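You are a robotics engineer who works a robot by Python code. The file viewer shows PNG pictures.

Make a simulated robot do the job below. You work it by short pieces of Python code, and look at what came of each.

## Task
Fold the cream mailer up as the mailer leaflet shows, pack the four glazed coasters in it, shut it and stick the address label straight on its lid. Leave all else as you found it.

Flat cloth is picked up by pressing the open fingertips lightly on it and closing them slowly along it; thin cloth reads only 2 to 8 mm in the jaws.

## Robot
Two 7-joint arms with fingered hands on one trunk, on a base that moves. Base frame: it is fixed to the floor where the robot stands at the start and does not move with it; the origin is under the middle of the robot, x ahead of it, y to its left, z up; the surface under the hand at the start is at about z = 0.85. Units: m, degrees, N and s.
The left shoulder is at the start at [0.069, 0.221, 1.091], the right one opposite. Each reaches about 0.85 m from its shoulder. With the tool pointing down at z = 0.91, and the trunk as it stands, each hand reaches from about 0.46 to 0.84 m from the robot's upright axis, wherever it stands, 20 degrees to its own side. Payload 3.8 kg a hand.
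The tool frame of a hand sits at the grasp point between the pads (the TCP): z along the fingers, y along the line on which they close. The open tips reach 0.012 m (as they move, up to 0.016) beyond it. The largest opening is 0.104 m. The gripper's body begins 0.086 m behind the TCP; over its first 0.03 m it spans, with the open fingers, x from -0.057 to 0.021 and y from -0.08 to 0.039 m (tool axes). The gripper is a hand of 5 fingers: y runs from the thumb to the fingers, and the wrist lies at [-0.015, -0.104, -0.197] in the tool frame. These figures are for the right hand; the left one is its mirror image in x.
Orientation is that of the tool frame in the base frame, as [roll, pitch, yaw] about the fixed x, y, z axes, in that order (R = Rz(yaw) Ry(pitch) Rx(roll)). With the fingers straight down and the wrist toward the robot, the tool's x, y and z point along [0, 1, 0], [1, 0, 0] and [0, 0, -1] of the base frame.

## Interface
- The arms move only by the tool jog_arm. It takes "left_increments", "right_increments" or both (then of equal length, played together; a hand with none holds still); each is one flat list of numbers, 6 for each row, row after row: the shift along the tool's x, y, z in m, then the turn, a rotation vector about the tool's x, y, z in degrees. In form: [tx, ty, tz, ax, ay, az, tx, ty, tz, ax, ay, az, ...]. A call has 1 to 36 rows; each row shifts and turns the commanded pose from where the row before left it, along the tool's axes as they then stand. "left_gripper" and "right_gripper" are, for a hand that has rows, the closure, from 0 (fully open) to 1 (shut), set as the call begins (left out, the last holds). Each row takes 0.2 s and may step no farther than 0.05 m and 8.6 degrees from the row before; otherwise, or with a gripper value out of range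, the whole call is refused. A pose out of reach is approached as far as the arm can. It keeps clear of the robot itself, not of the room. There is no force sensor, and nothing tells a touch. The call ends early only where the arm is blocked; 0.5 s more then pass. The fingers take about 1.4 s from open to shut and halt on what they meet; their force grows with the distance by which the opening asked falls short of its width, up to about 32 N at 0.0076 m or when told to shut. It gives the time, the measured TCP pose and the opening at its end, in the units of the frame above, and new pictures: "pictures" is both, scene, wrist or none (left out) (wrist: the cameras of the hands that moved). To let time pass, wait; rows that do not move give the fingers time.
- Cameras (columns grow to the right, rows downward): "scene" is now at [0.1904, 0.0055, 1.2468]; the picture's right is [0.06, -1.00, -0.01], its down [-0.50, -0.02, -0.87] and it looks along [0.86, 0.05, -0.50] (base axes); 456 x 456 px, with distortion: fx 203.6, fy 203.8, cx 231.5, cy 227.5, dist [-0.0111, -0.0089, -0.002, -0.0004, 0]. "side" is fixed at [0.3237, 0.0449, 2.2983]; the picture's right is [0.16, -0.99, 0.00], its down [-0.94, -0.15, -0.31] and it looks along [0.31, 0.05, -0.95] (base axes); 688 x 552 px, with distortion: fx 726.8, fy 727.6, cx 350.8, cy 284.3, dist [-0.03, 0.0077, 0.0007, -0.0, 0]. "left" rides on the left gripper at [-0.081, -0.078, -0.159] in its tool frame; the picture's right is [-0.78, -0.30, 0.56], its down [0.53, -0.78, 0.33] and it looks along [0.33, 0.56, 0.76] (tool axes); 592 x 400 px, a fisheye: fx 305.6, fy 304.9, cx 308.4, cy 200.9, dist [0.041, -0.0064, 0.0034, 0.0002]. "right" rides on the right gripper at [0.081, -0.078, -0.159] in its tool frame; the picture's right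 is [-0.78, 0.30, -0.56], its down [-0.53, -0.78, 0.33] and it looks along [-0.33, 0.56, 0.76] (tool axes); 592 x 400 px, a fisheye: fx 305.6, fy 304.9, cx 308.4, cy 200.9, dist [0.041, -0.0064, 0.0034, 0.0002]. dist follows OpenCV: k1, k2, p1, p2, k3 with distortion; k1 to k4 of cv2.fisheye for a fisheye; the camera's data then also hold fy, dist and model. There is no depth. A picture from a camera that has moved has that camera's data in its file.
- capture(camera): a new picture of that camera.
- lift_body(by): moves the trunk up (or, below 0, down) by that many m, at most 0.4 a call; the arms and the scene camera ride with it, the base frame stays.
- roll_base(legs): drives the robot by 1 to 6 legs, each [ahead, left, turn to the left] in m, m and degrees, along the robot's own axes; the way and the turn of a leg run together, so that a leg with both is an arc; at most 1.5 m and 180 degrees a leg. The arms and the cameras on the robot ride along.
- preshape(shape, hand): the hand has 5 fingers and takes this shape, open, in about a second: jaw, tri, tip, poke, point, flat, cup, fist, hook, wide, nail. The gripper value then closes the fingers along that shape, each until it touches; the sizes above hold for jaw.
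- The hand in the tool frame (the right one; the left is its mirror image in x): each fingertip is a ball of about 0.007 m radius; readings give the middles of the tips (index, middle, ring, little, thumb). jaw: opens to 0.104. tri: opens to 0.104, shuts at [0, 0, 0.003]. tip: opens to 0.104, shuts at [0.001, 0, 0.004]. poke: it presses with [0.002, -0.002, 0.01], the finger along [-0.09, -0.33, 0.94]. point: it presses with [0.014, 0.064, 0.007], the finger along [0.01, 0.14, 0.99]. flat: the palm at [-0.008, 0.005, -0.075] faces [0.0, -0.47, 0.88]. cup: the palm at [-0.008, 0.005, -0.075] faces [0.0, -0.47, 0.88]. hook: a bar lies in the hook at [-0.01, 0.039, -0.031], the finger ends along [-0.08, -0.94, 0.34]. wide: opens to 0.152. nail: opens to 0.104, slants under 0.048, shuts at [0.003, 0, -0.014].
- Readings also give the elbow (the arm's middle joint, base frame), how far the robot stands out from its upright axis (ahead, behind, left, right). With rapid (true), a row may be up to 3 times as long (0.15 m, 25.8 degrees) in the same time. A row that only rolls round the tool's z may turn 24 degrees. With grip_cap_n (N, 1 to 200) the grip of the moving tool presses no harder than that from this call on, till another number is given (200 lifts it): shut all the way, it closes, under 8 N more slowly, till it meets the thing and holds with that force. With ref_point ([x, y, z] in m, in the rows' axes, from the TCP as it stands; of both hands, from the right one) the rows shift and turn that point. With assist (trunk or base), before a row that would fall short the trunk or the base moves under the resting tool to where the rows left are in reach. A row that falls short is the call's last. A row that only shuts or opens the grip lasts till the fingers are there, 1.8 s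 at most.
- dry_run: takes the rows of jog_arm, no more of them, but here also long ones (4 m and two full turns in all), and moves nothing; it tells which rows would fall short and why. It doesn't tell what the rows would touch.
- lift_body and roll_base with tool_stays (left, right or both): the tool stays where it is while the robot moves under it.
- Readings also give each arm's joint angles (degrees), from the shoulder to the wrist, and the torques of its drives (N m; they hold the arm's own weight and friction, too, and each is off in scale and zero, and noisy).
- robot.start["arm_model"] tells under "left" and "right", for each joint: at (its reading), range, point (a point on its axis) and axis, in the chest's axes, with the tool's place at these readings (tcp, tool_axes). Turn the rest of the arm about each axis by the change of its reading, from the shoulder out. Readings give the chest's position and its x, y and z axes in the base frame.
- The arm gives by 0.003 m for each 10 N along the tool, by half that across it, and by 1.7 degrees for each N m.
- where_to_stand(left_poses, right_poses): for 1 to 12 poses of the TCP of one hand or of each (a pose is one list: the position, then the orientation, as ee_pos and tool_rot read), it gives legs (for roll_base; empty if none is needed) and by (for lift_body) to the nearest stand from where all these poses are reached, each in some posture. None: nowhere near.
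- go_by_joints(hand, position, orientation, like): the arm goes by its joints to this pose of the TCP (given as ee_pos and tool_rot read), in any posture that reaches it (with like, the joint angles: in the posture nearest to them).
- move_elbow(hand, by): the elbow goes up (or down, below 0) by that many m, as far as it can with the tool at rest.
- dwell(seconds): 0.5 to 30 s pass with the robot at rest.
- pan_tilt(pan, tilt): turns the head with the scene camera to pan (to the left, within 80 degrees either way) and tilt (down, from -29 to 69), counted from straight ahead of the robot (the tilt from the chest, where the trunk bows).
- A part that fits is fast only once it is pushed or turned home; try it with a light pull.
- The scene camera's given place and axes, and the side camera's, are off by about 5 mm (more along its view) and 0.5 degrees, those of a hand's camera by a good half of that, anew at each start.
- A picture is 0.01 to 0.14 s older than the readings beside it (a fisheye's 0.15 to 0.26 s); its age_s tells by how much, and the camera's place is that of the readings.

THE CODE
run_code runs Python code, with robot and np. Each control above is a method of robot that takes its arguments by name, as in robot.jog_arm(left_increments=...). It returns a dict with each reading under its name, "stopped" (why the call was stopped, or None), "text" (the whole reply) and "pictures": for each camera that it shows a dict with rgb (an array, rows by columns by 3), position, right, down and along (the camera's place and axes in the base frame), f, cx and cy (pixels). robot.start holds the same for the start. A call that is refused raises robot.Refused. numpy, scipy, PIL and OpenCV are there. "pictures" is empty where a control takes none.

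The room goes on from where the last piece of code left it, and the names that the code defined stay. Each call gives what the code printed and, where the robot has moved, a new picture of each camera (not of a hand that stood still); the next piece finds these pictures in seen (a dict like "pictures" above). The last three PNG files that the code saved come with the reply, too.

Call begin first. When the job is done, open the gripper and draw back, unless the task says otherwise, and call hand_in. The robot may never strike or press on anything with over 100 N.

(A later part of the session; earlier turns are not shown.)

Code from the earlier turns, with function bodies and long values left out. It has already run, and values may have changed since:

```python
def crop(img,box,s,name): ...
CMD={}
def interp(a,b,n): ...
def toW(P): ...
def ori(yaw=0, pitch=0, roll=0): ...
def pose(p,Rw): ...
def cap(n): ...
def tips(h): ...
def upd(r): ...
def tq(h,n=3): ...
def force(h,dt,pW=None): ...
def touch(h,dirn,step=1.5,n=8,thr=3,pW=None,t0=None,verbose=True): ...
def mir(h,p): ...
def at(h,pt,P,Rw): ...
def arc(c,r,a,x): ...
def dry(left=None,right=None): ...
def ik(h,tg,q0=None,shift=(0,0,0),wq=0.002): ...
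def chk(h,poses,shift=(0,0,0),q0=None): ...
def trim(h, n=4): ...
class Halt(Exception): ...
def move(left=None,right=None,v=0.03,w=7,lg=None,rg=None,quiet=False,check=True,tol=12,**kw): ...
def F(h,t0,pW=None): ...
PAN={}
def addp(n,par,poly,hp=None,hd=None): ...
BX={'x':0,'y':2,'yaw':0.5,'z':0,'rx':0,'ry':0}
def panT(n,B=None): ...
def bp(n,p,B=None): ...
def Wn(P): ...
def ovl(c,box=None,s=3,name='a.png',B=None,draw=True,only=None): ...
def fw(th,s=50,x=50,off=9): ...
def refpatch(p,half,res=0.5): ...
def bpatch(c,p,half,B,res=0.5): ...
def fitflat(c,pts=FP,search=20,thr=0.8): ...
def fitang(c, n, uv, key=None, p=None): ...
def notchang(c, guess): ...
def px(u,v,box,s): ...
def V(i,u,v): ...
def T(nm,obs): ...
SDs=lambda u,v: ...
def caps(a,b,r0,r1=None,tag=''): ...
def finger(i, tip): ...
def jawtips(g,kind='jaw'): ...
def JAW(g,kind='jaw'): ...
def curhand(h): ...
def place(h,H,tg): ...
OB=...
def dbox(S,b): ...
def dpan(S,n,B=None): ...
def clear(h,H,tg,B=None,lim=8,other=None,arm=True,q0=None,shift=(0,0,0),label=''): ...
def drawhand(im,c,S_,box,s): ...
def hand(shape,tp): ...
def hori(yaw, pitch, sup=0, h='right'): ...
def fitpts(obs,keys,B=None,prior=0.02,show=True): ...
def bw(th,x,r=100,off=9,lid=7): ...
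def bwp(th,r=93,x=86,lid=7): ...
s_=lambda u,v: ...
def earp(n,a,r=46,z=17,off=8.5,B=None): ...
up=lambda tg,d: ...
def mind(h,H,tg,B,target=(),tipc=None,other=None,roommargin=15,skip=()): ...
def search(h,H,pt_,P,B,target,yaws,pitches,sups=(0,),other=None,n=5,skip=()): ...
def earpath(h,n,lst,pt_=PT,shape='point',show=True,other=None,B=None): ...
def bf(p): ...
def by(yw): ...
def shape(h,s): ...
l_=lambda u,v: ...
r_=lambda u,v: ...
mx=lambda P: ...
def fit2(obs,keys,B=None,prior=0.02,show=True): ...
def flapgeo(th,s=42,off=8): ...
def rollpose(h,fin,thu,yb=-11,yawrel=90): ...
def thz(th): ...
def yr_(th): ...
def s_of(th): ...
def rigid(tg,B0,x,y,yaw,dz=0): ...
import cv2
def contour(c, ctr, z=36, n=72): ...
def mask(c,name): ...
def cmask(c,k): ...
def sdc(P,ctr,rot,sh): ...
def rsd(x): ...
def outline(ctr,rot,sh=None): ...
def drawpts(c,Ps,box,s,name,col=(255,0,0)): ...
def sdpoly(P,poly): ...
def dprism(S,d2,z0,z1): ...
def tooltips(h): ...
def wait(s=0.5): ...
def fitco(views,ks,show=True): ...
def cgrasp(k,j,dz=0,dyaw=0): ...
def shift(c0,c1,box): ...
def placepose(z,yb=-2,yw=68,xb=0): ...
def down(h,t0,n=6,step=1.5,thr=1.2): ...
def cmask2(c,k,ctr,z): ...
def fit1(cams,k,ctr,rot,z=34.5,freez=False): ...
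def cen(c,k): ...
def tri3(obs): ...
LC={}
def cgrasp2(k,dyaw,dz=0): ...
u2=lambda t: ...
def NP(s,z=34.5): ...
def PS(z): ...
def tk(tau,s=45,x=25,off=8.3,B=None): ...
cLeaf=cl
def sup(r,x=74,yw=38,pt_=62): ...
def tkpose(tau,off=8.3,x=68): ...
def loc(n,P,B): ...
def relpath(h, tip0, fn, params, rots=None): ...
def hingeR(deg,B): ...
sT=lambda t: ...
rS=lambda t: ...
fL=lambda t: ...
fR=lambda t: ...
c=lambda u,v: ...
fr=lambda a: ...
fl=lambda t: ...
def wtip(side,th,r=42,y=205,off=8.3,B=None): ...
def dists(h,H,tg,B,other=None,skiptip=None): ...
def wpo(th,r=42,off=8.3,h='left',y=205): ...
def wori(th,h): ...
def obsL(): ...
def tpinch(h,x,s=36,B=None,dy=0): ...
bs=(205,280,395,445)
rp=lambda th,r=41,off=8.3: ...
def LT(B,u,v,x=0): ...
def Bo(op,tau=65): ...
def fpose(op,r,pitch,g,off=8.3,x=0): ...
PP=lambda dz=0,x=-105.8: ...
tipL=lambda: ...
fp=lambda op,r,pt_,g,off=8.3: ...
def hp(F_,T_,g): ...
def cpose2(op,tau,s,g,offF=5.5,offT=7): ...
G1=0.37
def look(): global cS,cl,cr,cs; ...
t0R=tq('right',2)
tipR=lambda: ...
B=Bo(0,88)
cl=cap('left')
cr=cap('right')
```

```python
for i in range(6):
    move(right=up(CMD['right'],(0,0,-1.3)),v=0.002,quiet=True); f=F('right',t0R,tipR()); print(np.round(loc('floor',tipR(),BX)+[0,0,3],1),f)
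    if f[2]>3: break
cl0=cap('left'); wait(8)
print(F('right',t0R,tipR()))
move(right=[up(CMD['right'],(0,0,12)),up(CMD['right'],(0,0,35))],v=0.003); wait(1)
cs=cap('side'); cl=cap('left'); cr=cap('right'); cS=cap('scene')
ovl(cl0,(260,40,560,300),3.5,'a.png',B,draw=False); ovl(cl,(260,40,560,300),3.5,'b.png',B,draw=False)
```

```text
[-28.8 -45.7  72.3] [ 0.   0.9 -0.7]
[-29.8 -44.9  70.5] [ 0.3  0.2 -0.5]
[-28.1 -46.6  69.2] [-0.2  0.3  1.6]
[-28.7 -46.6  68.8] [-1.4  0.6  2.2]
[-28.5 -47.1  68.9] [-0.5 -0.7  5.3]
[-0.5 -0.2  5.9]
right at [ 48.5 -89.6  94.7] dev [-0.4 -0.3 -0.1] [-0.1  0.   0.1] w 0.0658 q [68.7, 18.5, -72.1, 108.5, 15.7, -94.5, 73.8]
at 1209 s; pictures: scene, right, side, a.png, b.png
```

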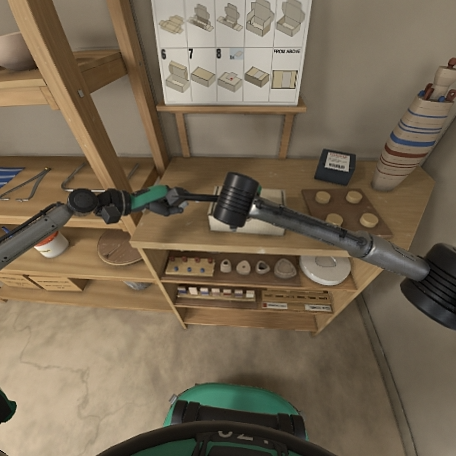

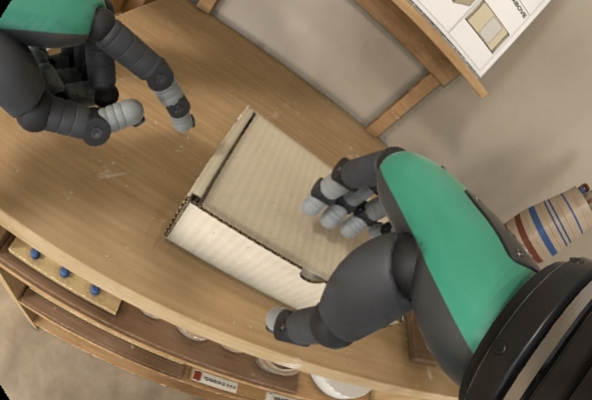

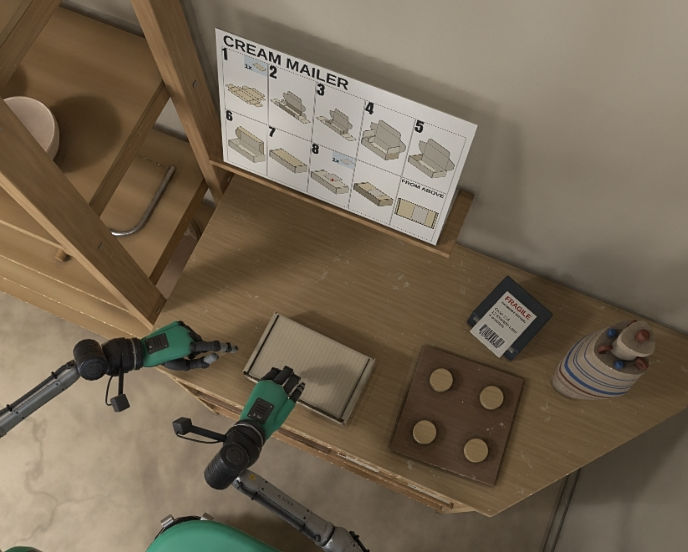

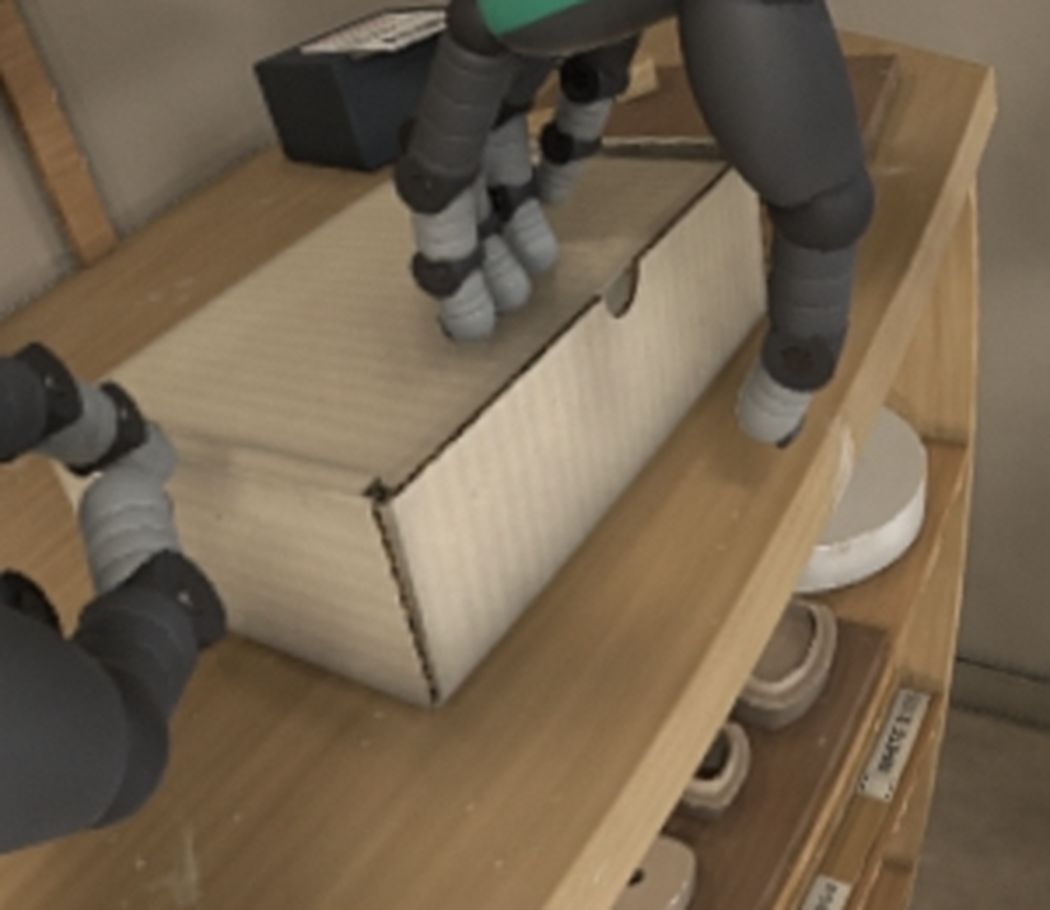

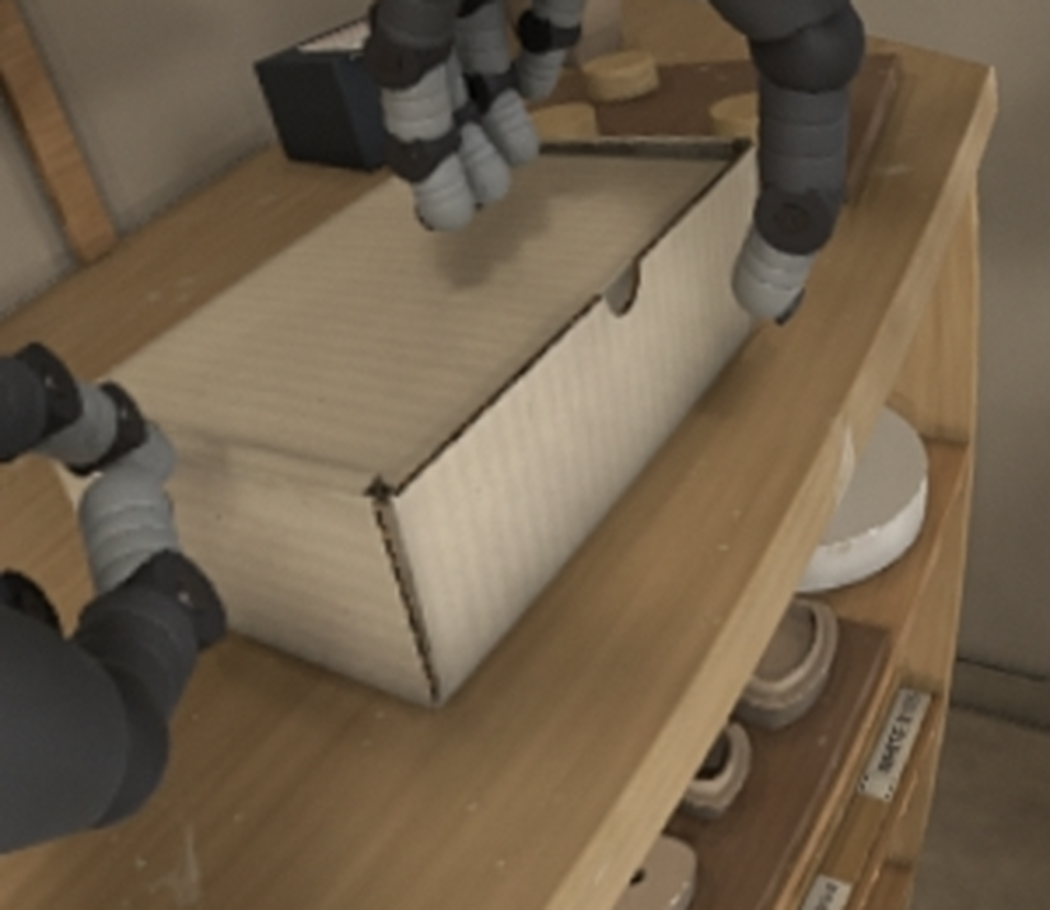

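```python
move(right=[up(CMD['right'],(0,0,50)),pose((230,-40,240),ori(0,35))],v=0.02,w=6)
print(cLeaf.keys(), toW(cLeaf['position']))
crop(cLeaf['rgb'],(0,0,592,400),2.8,'a.png')
print(LC)
```

```text
right at [229.1 -43.1 238.8] dev [-0.9 -3.1 -1.2] [-0.2  0.1  0.2] w 0.0658 q [70.4, 52.2, -56.8, 126.9, 18.4, -76.6, 65.0]
dict_keys(['position', 'right', 'down', 'along', 'f', 'cx', 'cy', 'fy', 'dist', 'model', 'age_s', 'rgb']) [171.9154 -87.213  408.8393]
{'FL': array([334.4221, 189.2385,  75.7871]), 'FR': array([406.7274, 163.95  ,  76.8277]), 'BR': array([443.0044, 274.331 ,  75.6008]), 'BL': array([370.3645, 297.0826,  76.2572]), 'hFRb': array([436.9819, 190.4997,   3.2333]), 'hFLb': array([325.5597, 227.0903,   3.8431]), 'hBR': array([470.253 , 291.1115,  73.1863]), 'hFRt': array([437.3417, 192.3408,  71.0428]), 'barR': array([425.7415, 186.8283,  73.9814]), 'barL': array([331.5723, 216.6334,  73.1609])}
at 1212 s; pictures: scene, right, side, a.png
```

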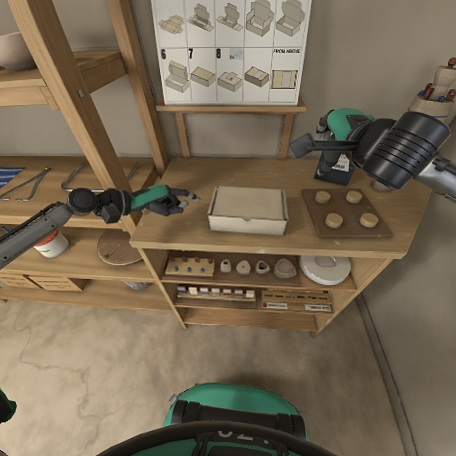

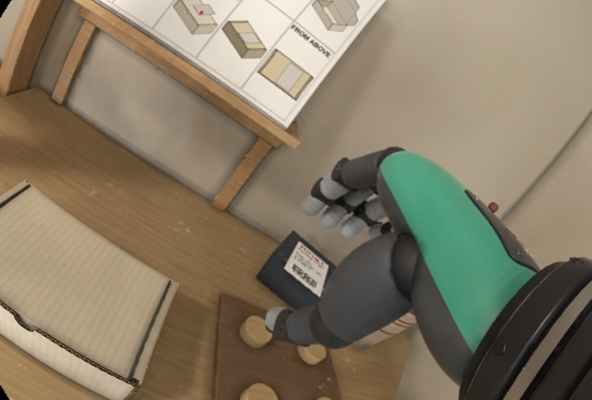

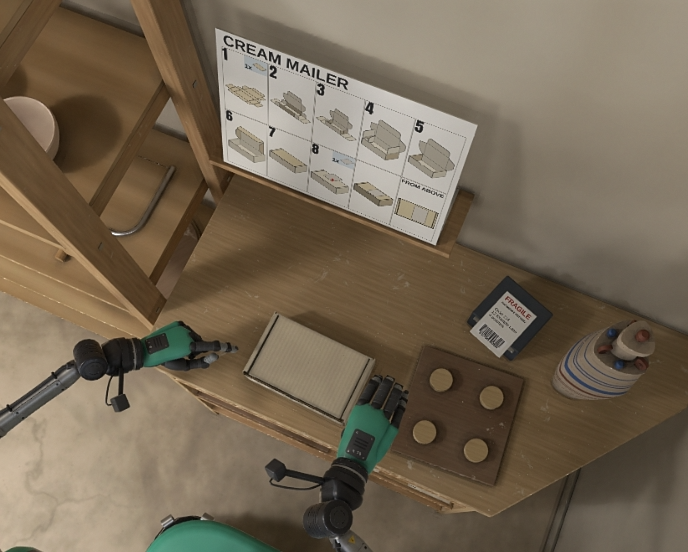

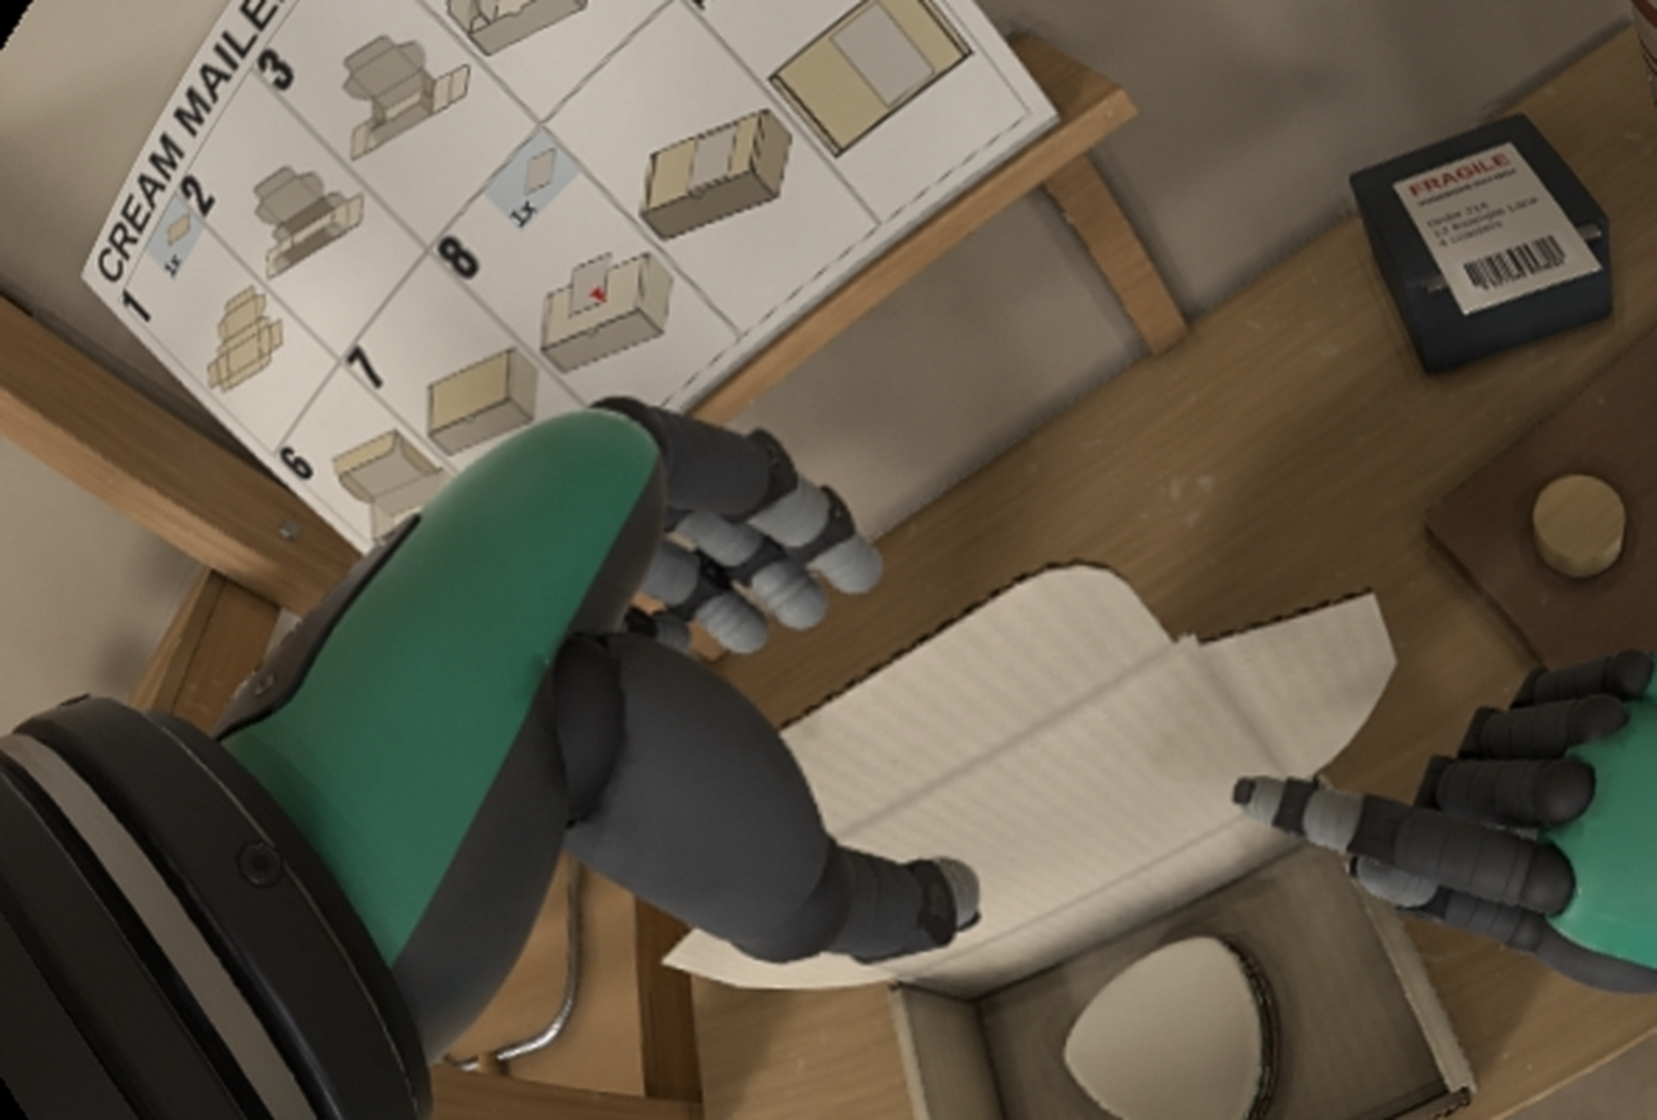

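```python
BX.update(Bo(-1.5,88))
for camp,yw,pt_ in (((170,70,350),12,12),((170,50,350),15,18),((190,90,360),10,5)):
    R_=ori(yw,pt_); tg=pose(np.array(camp)-R_@np.array([81,-78,-159]),R_)
    clear('right',JAW(0.37),tg,BX,lim=40,label=str(camp))
```

```text
(170, 70, 350) r [226, 194, 211] IK FAIL 2 1 q[98, 1, -42, 12, 47, -51, -6] LEDGE/m -17
(170, 50, 350) r [216, 190, 223] q[90, 10, -46, 36, 49, -52, 1] LEDGE/r -12
(190, 90, 360) r [254, 194, 208] IK FAIL 11 4 q[100, 3, -51, 11, 55, -54, -5] LEDGE/i -11
at 1212 s; pictures: none, as the robot has not moved
```

```python
R_=ori(8,14); tg=pose(np.array((205,10,365))-R_@np.array([81,-78,-159]),R_)
clear('right',JAW(0.37),tg,BX,lim=60)
move(right=tg,v=0.02,w=6); wait(0.5)
cr=cap('right'); cLeaf2=cr
crop(cr['rgb'],(0,0,592,400),2.8,'a.png')
```

```text
r [269, 134, 230] q[85, 27, -51, 63, 47, -65, 19] LEDGE/m 51
right at [267.1 133.5 230.8] dev [-2.2 -0.8  1.2] [-0.4 -0.2  0.1] w 0.0658 q [88.5, 28.1, -57.5, 62.5, 51.9, -63.2, 20.8]
at 1215 s; pictures: scene, right, side, a.png
```

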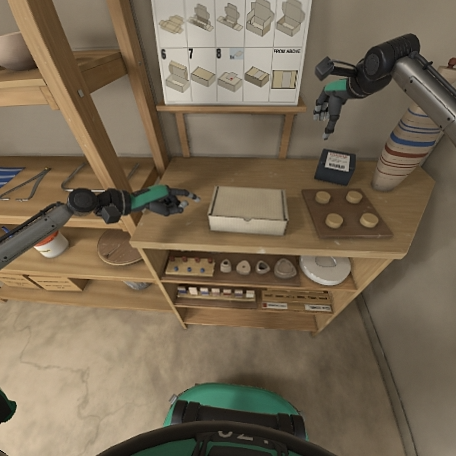

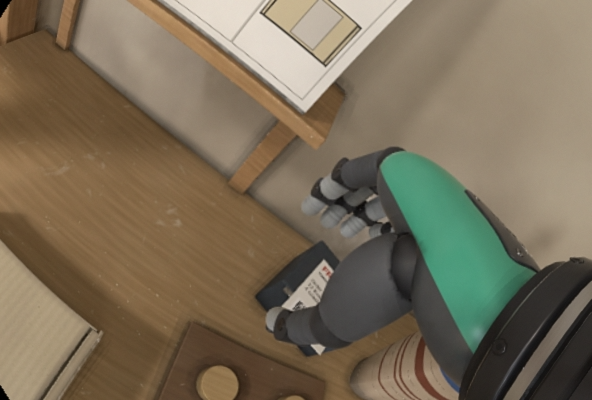

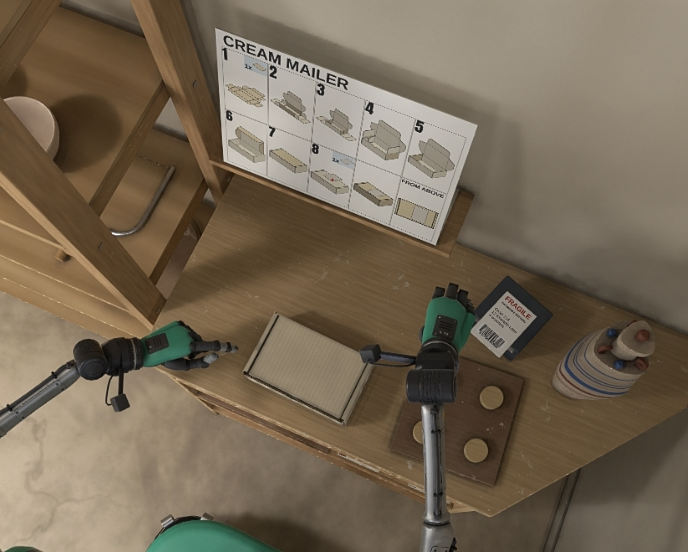

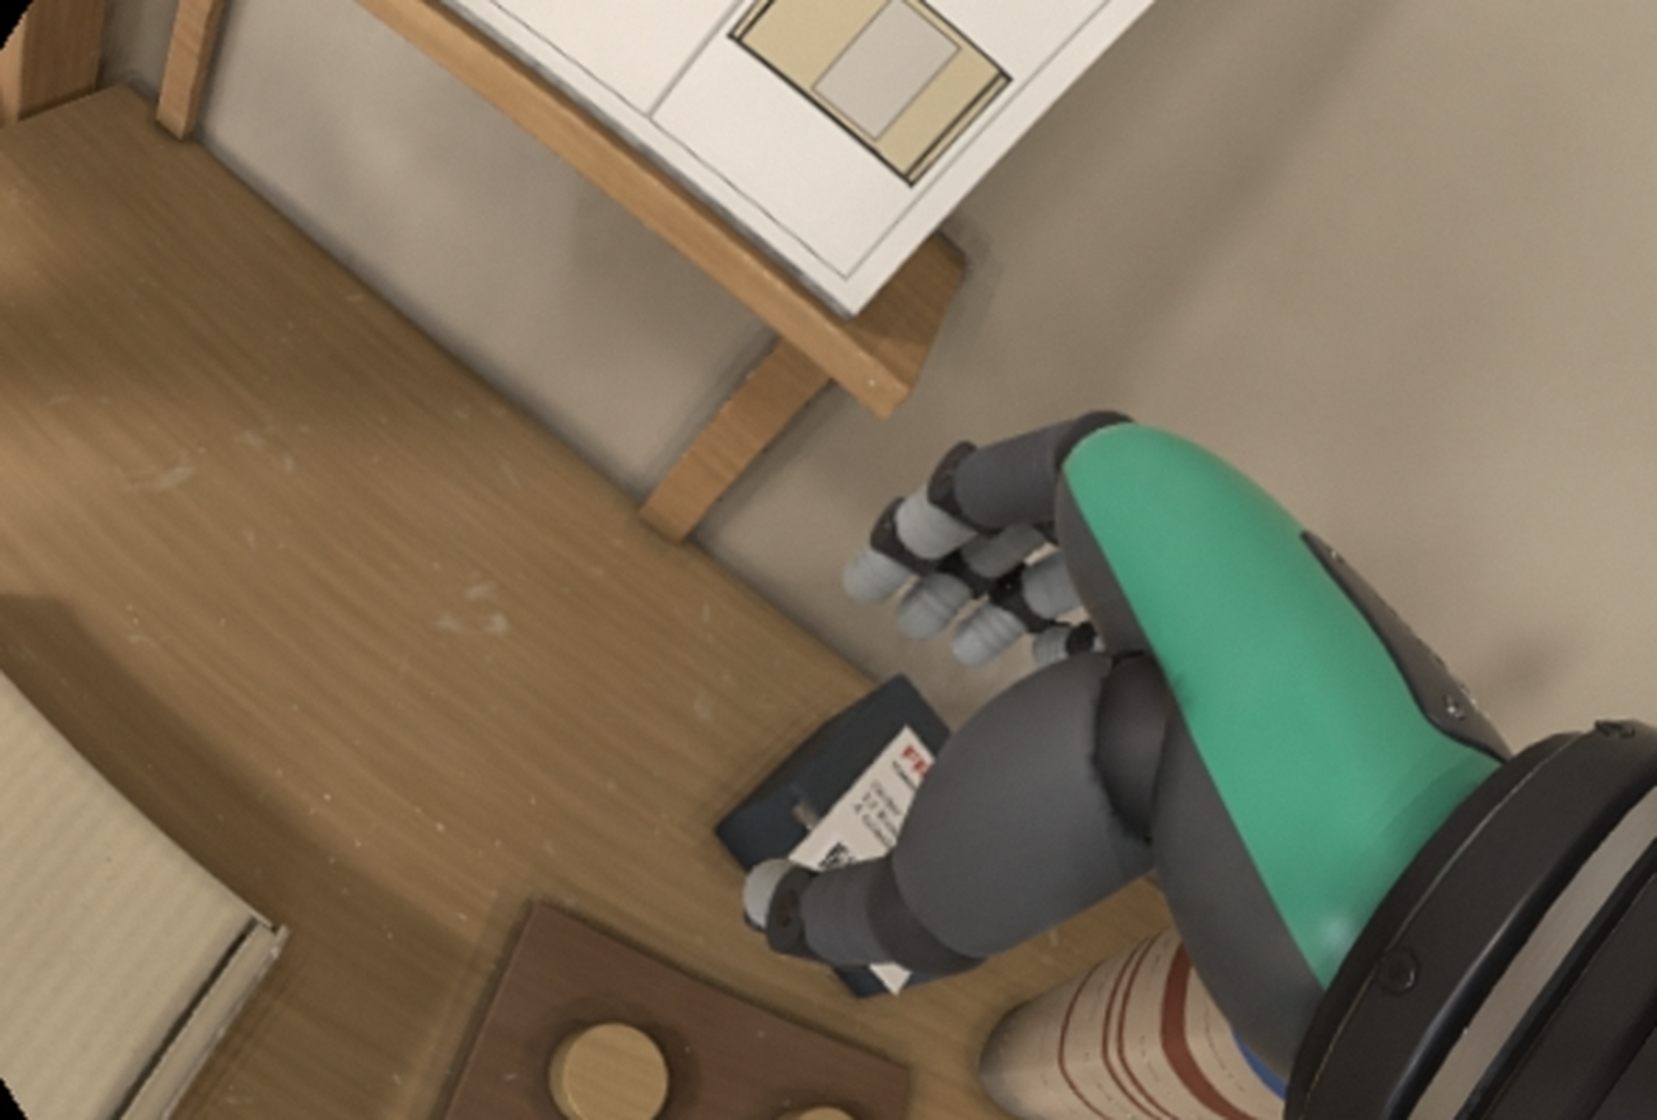

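```python
R_=ori(8,34); tg=pose(np.array((210,-10,350))-R_@np.array([81,-78,-159]),R_)
clear('right',JAW(0.37),tg,BX,lim=60)
move(right=tg,v=0.02,w=6); wait(0.6)
cr=cap('right'); cLeaf2=cr
crop(cr['rgb'],(150,0,420,200),6,'a.png')
```

```text
r [269, 153, 262] q[80, 34, -54, 75, 37, -47, 32] LEDGE/i 43
right at [267.4 153.2 261.3] dev [-1.4 -0.1 -0.5] [ 0.2 -0.2 -0. ] w 0.0658 q [81.2, 34.6, -55.2, 75.4, 36.4, -46.4, 32.7]
at 1217 s; pictures: scene, right, side, a.png
```

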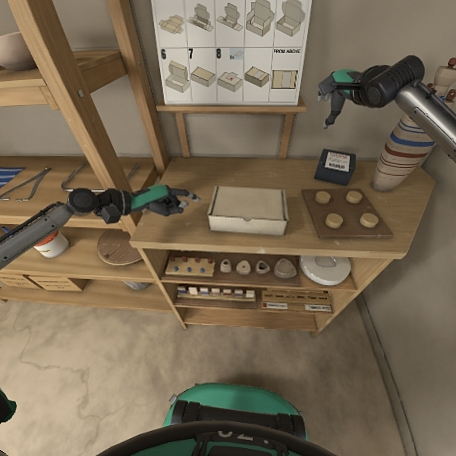

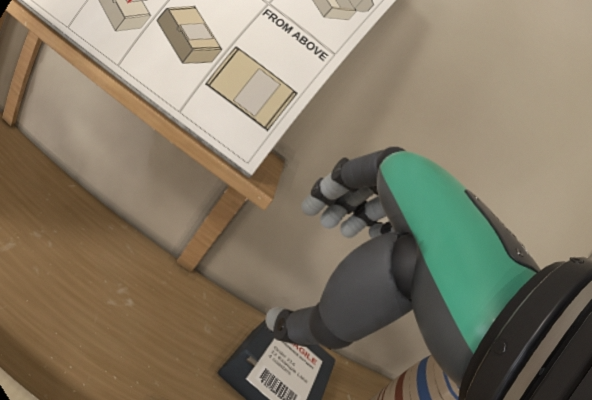

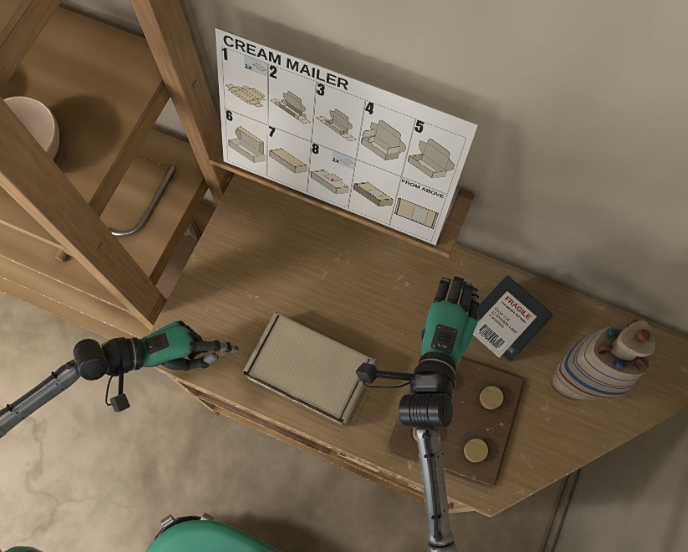

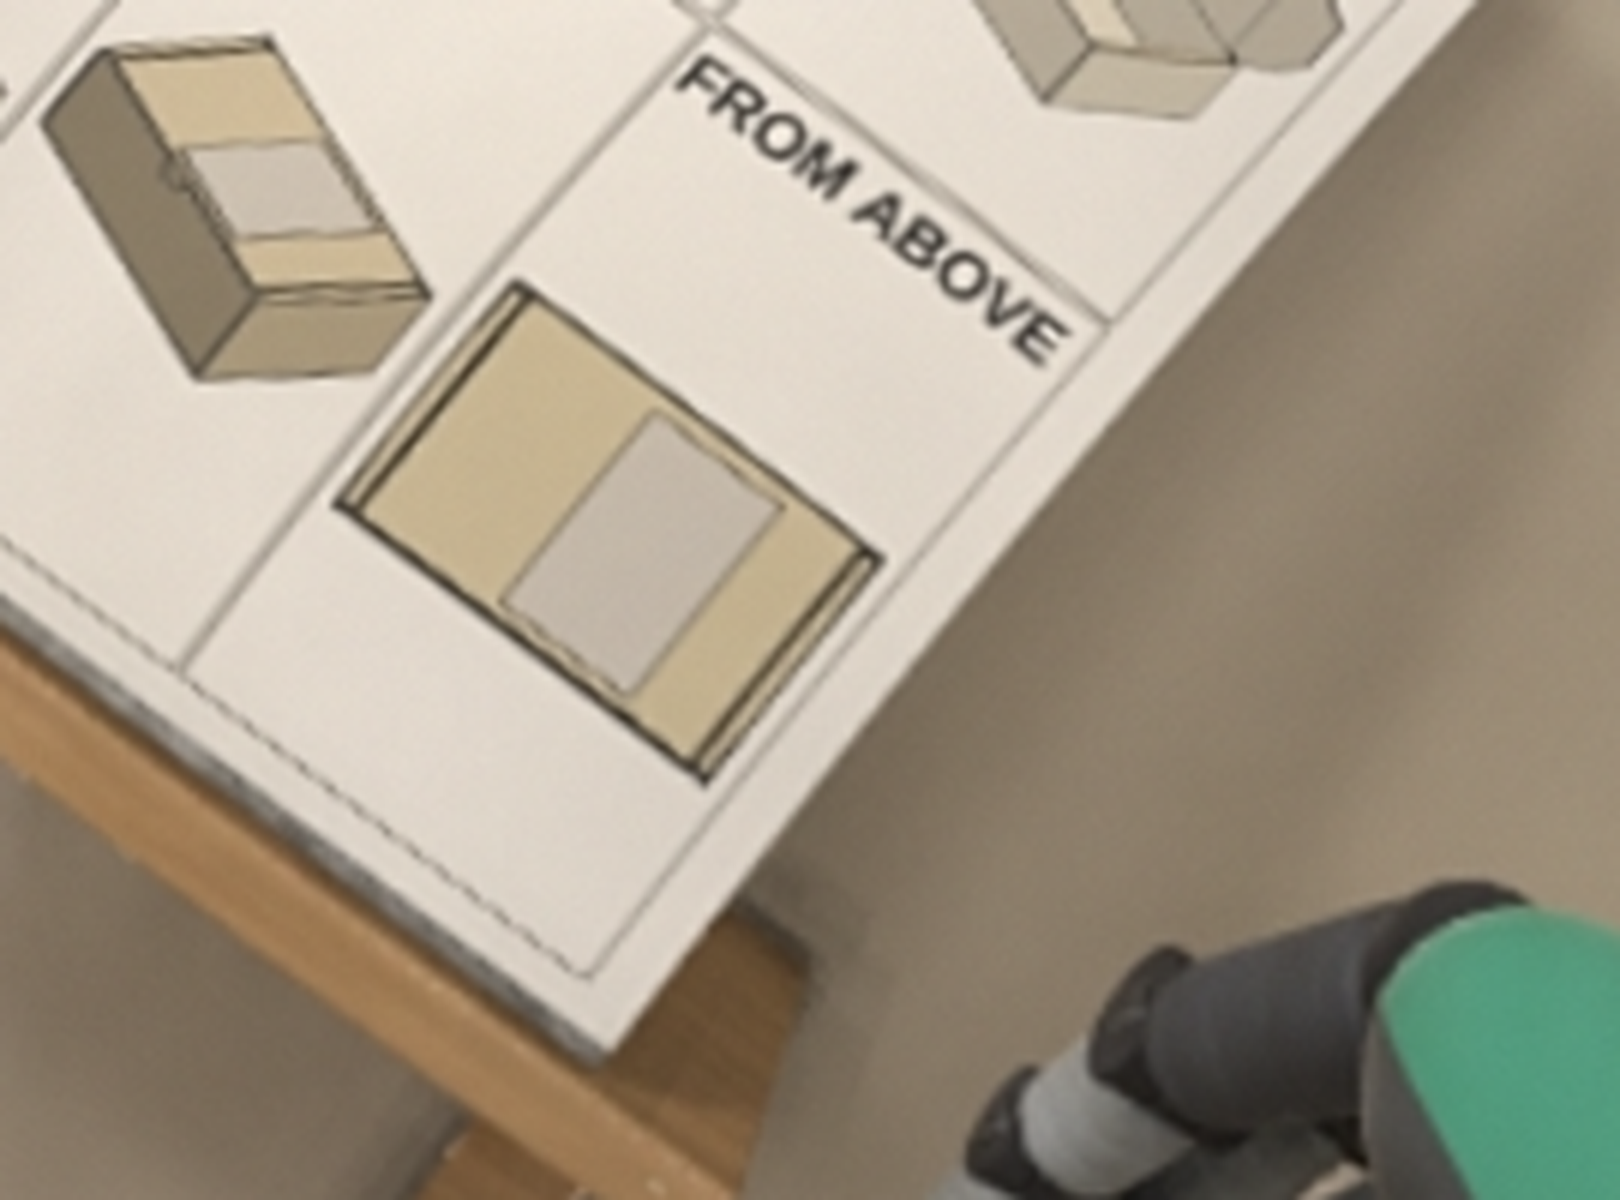

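```python
def und(c,uv):
    K=np.array([[c['f'],0,c['cx']],[0,c['fy'],c['cy']],[0,0,1.]])
    return cv2.fisheye.undistortPoints(np.array(uv,float).reshape(-1,1,2),K,np.array(c['dist'],float)).reshape(-1,2)
bb=(150,0)
box=[px(*p,bb,6) for p in [(517,282),(885,559),(706,785),(334,504)]]
lab=[px(*p,bb,6) for p in [(656,409),(785,508),(628,695),(500,603)]]
Hm=cv2.getPerspectiveTransform(und(cr,box).astype('f4'),np.array([[-110,68],[110,68],[110,-68],[-110,-68]],'f4'))
L=cv2.perspectiveTransform(und(cr,lab).reshape(-1,1,2),Hm).reshape(-1,2); print(np.round(L,1),L.mean(0))
cs=cap('side'); cS=cap('scene')
crop(cs['rgb'],(455,265,565,370),10,'a.png'); ovl(cs,bs,6,'b.png',BX,only=['lid','front','back','brL','brR']); crop(cr['rgb'],(200,300,360,400),8,'c.png')
```

```text
[[-18.3  58.4]
 [ 58.6  57.9]
 [ 56.  -56.8]
 [-17.7 -58.7]] [19.638   0.1926]
at 1217 s; pictures: a.png, b.png, c.png
```

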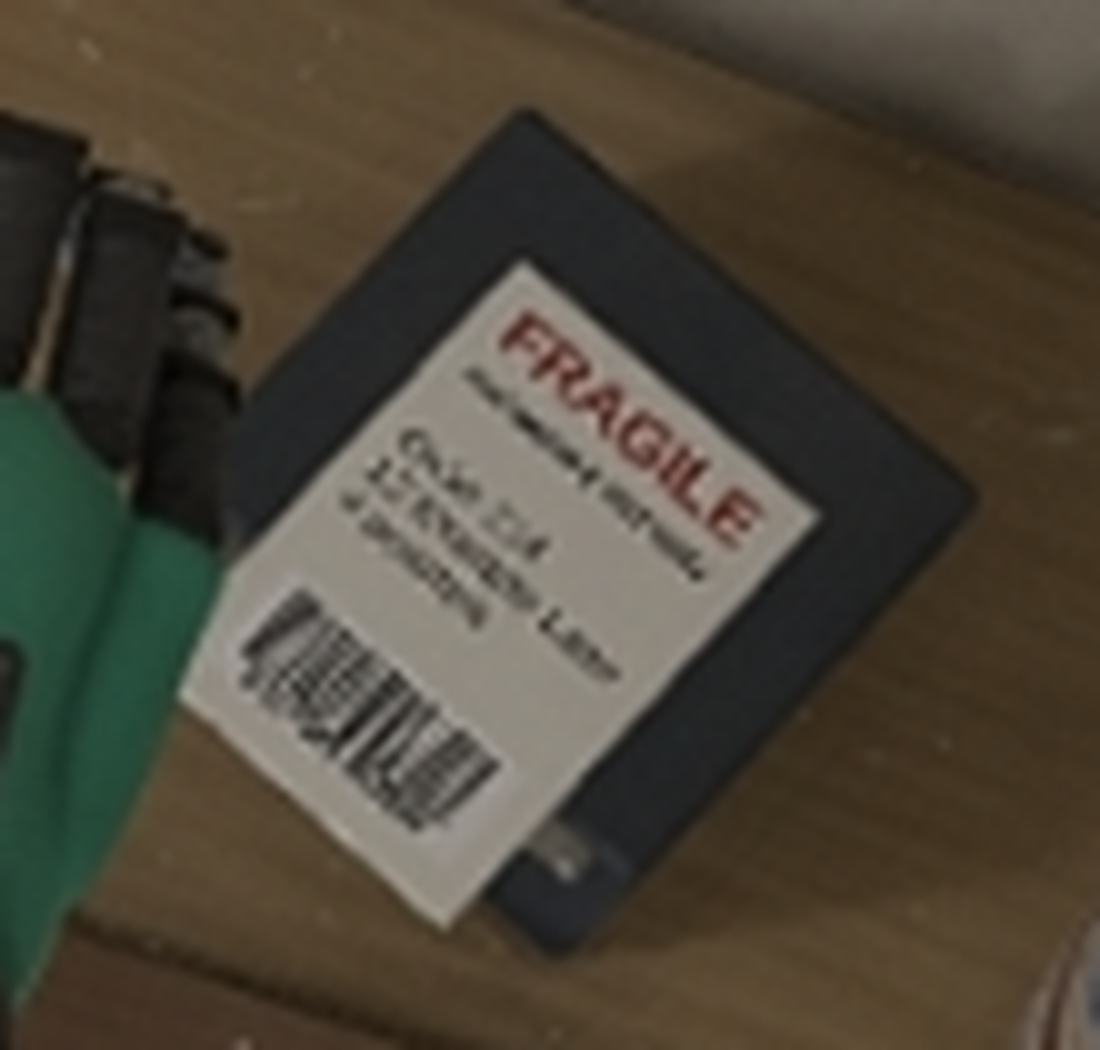

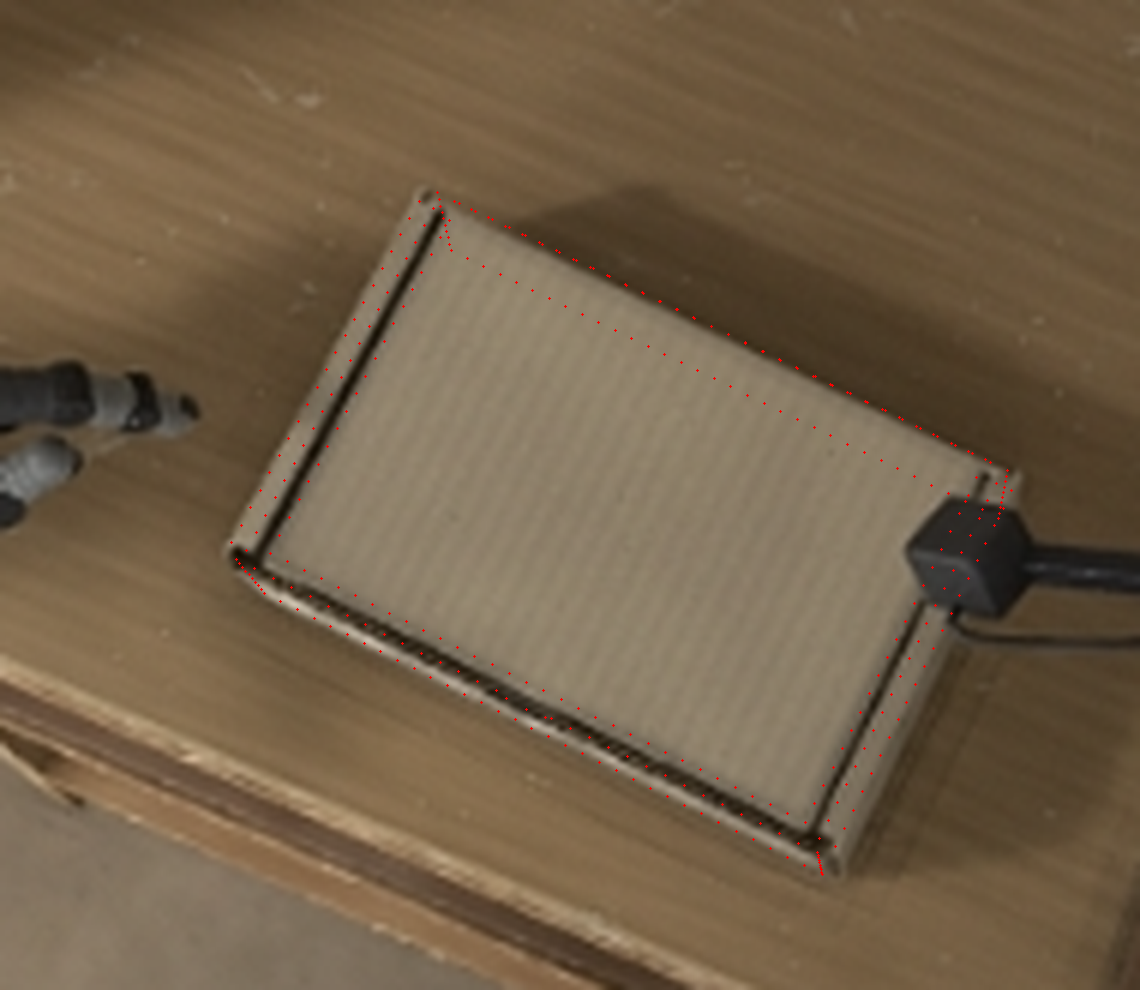

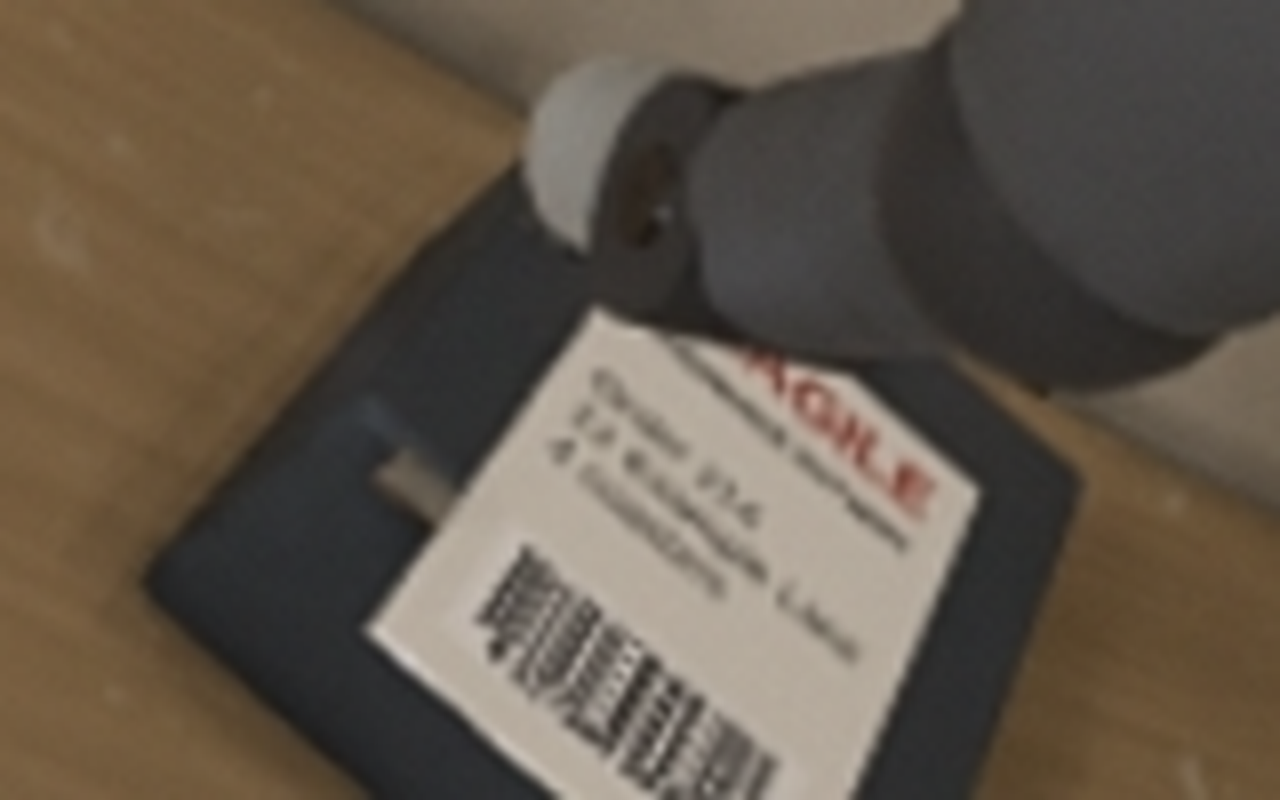

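```python
LF=(LC['FL']+LC['FR'])/2; LB=(LC['BL']+LC['BR'])/2; la_=(LB-LF); la_[2]=0; la_/=np.linalg.norm(la_); lr_=np.array([la_[1],-la_[0],0]); LYAW=np.degrees(np.arctan2(la_[1],la_[0]))-90
print(LF,LYAW,np.linalg.norm(LB-LF))
def LP_(a,r=0,z=0): return LF+a*la_+r*lr_+np.array([0,0,z])
PED=[(334,-17),(438,-7),(323,90),(427,101)]
def lclear(H,tg,q0=None,shift=(0,0,0),label=''):
    S_,t=place('right',H,tg); q,e,ea,pt=ik('right',tg,q0,shift)
    a=caps(pt[5],pt[4],35,36,'fore')+caps(pt[4],pt[3],40,65,'elbow')+caps(pt[6],pt[5],40,40,'wr6')
    S_=np.vstack([S_,[x[:4] for x in a]]); t=np.array(t+[x[4] for x in a]); o=[]
    def rep(n,d): i=d.argmin(); o.append('%s/%s %.0f'%(n,t[i],d[i]))
    d=np.min([np.hypot(np.maximum(np.hypot(S_[:,0]-x,S_[:,1]-y)-24,0),np.maximum(S_[:,2]-31,0))-S_[:,3] for x,y in PED],0); rep('ped',d)
    rep('tray',dbox(S_,OB['tray'])); rep('table',dbox(S_,OB['table'])); rep('vase',dbox(S_,OB['vase']))
    Q=np.c_[(S_[:,:3]-LF)@lr_,(S_[:,:3]-LF)@la_,S_[:,2],S_[:,3]]
    rep('disp',dbox(Q,((-60,34,0),(60,140,74)))); rep('bar',dbox(Q,((-50,24,70),(50,34,75)))); rep('label',dbox(Q,((-38,0,75.8),(38,116,76.2))))
    d=np.min([dpan(S_,n,BX) for n in PAN],0); rep('box',d)
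    print(label,np.round(toW(tg[0])),'e %.0f'%e,np.round(q),'; '.join(o)); return q
for p in (50,55,60,65):
    tg=at('right',(0,0,3.5),LP_(15.5,-2),ori(LYAW,p))
    for g in (0.75,1.0): lclear(JAW(g,'tri'),tg,[50,20,-50,70,20,-20,40],label='p%d g%.2f'%(p,g))
```

```text
[370.5748 176.5942  76.3074] -18.31142760647893 114.93302967713211
p50 g0.75 [373. 189.  79.] e 0 [ 56.  22. -43.  56. -42. -36.  87.] ped/wrist 38; tray/t 40; table/t 51; vase/l 109; disp/i 11; bar/i 9; label/t 4; box/cam 44
p50 g1.00 [373. 189.  79.] e 0 [ 56.  22. -43.  56. -42. -36.  87.] ped/wrist 38; tray/wrist 51; table/t 61; vase/l 109; disp/m 8; bar/m -0; label/t -7; box/cam 44
p55 g0.75 [373. 189.  78.] e 0 [ 58.  24. -50.  55. -50. -39. 101.] ped/wrist 24; tray/wrist 37; table/wrist 50; vase/l 110; disp/i 12; bar/i 10; label/t 5; box/cam 32
p55 g1.00 [373. 189.  78.] e 0 [ 58.  24. -50.  55. -50. -39. 101.] ped/wrist 24; tray/wrist 37; table/wrist 50; vase/l 110; disp/m 9; bar/m 0; label/t -6; box/cam 32
p60 g0.75 [373. 189.  78.] e 0 [ 61.  25. -60.  52. -56. -43. 114.] ped/wrist 5; tray/wrist 21; table/wrist 34; vase/l 111; disp/i 14; bar/i 11; label/t 6; box/cam 22
p60 g1.00 [373. 189.  78.] e 0 [ 61.  25. -60.  52. -56. -43. 114.] ped/wrist 5; tray/wrist 21; table/wrist 34; vase/l 111; disp/m 9; bar/m 1; label/t -5; box/cam 22
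p65 g0.75 [373. 189.  78.] e 0 [ 60.  23. -59.  47. -67. -44. 123.] ped/wrist -15; tray/wrist 1; table/wrist 14; vase/l 112; disp/i 15; bar/i 12; label/t 7; box/cam 17
p65 g1.00 [373. 189.  78.] e 0 [ 60.  23. -59.  47. -67. -44. 123.] ped/wrist -15; tray/wrist 1; table/wrist 14; vase/l 112; disp/i 10; bar/i 2; label/t -4; box/cam 17
at 1217 s; pictures: none, as the robot has not moved
```

```python
RG=ori(LYAW,55)
GP=lambda a=15.5,z=0,r=-2: at('right',(0,0,3.5),LP_(a,r,z),RG)
move(right=up(CMD['right'],(30,-50,-20)),v=0.02)
shape('right','tri')
path=[GP(-45,110),GP(-40,30)]
q=None; prev=CMD['right']
for p in path:
    for t in interp(prev,p,2): q=lclear(JAW(0.6,'tri'),t,q)
    prev=p
move(right=path,v=0.015,w=5,rg=0.6); trim('right')
cs=cap('side'); cl=cap('left'); cr=cap('right'); cS=cap('scene')
Lp=np.vstack([np.linspace(LC[a],LC[b],20) for a,b in (('FL','FR'),('FR','BR'),('BR','BL'),('BL','FL'))])
drawpts(cr,Lp,(150,100,450,400),4,'a.png'); crop(cS['rgb'],(280,120,456,280),6,'b.png'); print(tooltips('right'))
```

```text
right at [297.8 103.1 243.6] dev [-1.1 -0.2  1.8] [ 0.2 -0.3 -0.2] w 0.0658 q [75.4, 46.6, -54.5, 91.1, 36.0, -47.5, 38.5]
 [326. 118. 215.] e 0 [ 64.  44. -51.  93.   3. -49.  60.] ped/t 155; tray/t 171; table/t 184; vase/l 158; disp/t 163; bar/t 155; label/t 139; box/t 180
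 [354. 132. 188.] e 0 [ 59.  38. -51.  87. -26. -54.  80.] ped/t 126; tray/t 141; table/t 154; vase/l 140; disp/t 124; bar/t 116; label/t 100; box/cam 124
 [354. 134. 148.] e 0 [ 56.  36. -52.  83. -32. -52.  85.] ped/t 87; tray/t 101; table/t 114; vase/l 138; disp/t 98; bar/t 89; label/t 69; box/cam 85
 [355. 137. 108.] e 0 [ 54.  34. -54.  78. -38. -50.  92.] ped/t 48; tray/t 61; table/t 74; vase/l 137; disp/m 72; bar/m 64; label/t 50; box/cam 47
right at [355.4 135.4 108.8] dev [ 0.2 -1.1  0.5] [-0.  0. -0.] w 0.041 q [52.2, 33.8, -51.3, 78.8, -38.5, -49.7, 90.1]
right trim [ 0.1 -0.2  2.9] [-0.  -0.  -0.1]
[[  9.2  27.9   4.2]
 [ -9.3  27.8   4.4]
 [-24.3  -7.4 -55.1]
 [-37.4  -7.8 -61.7]
 [ -0.4 -29.2   3.2]]
at 1226 s; pictures: scene, right, side, a.png, b.png
```

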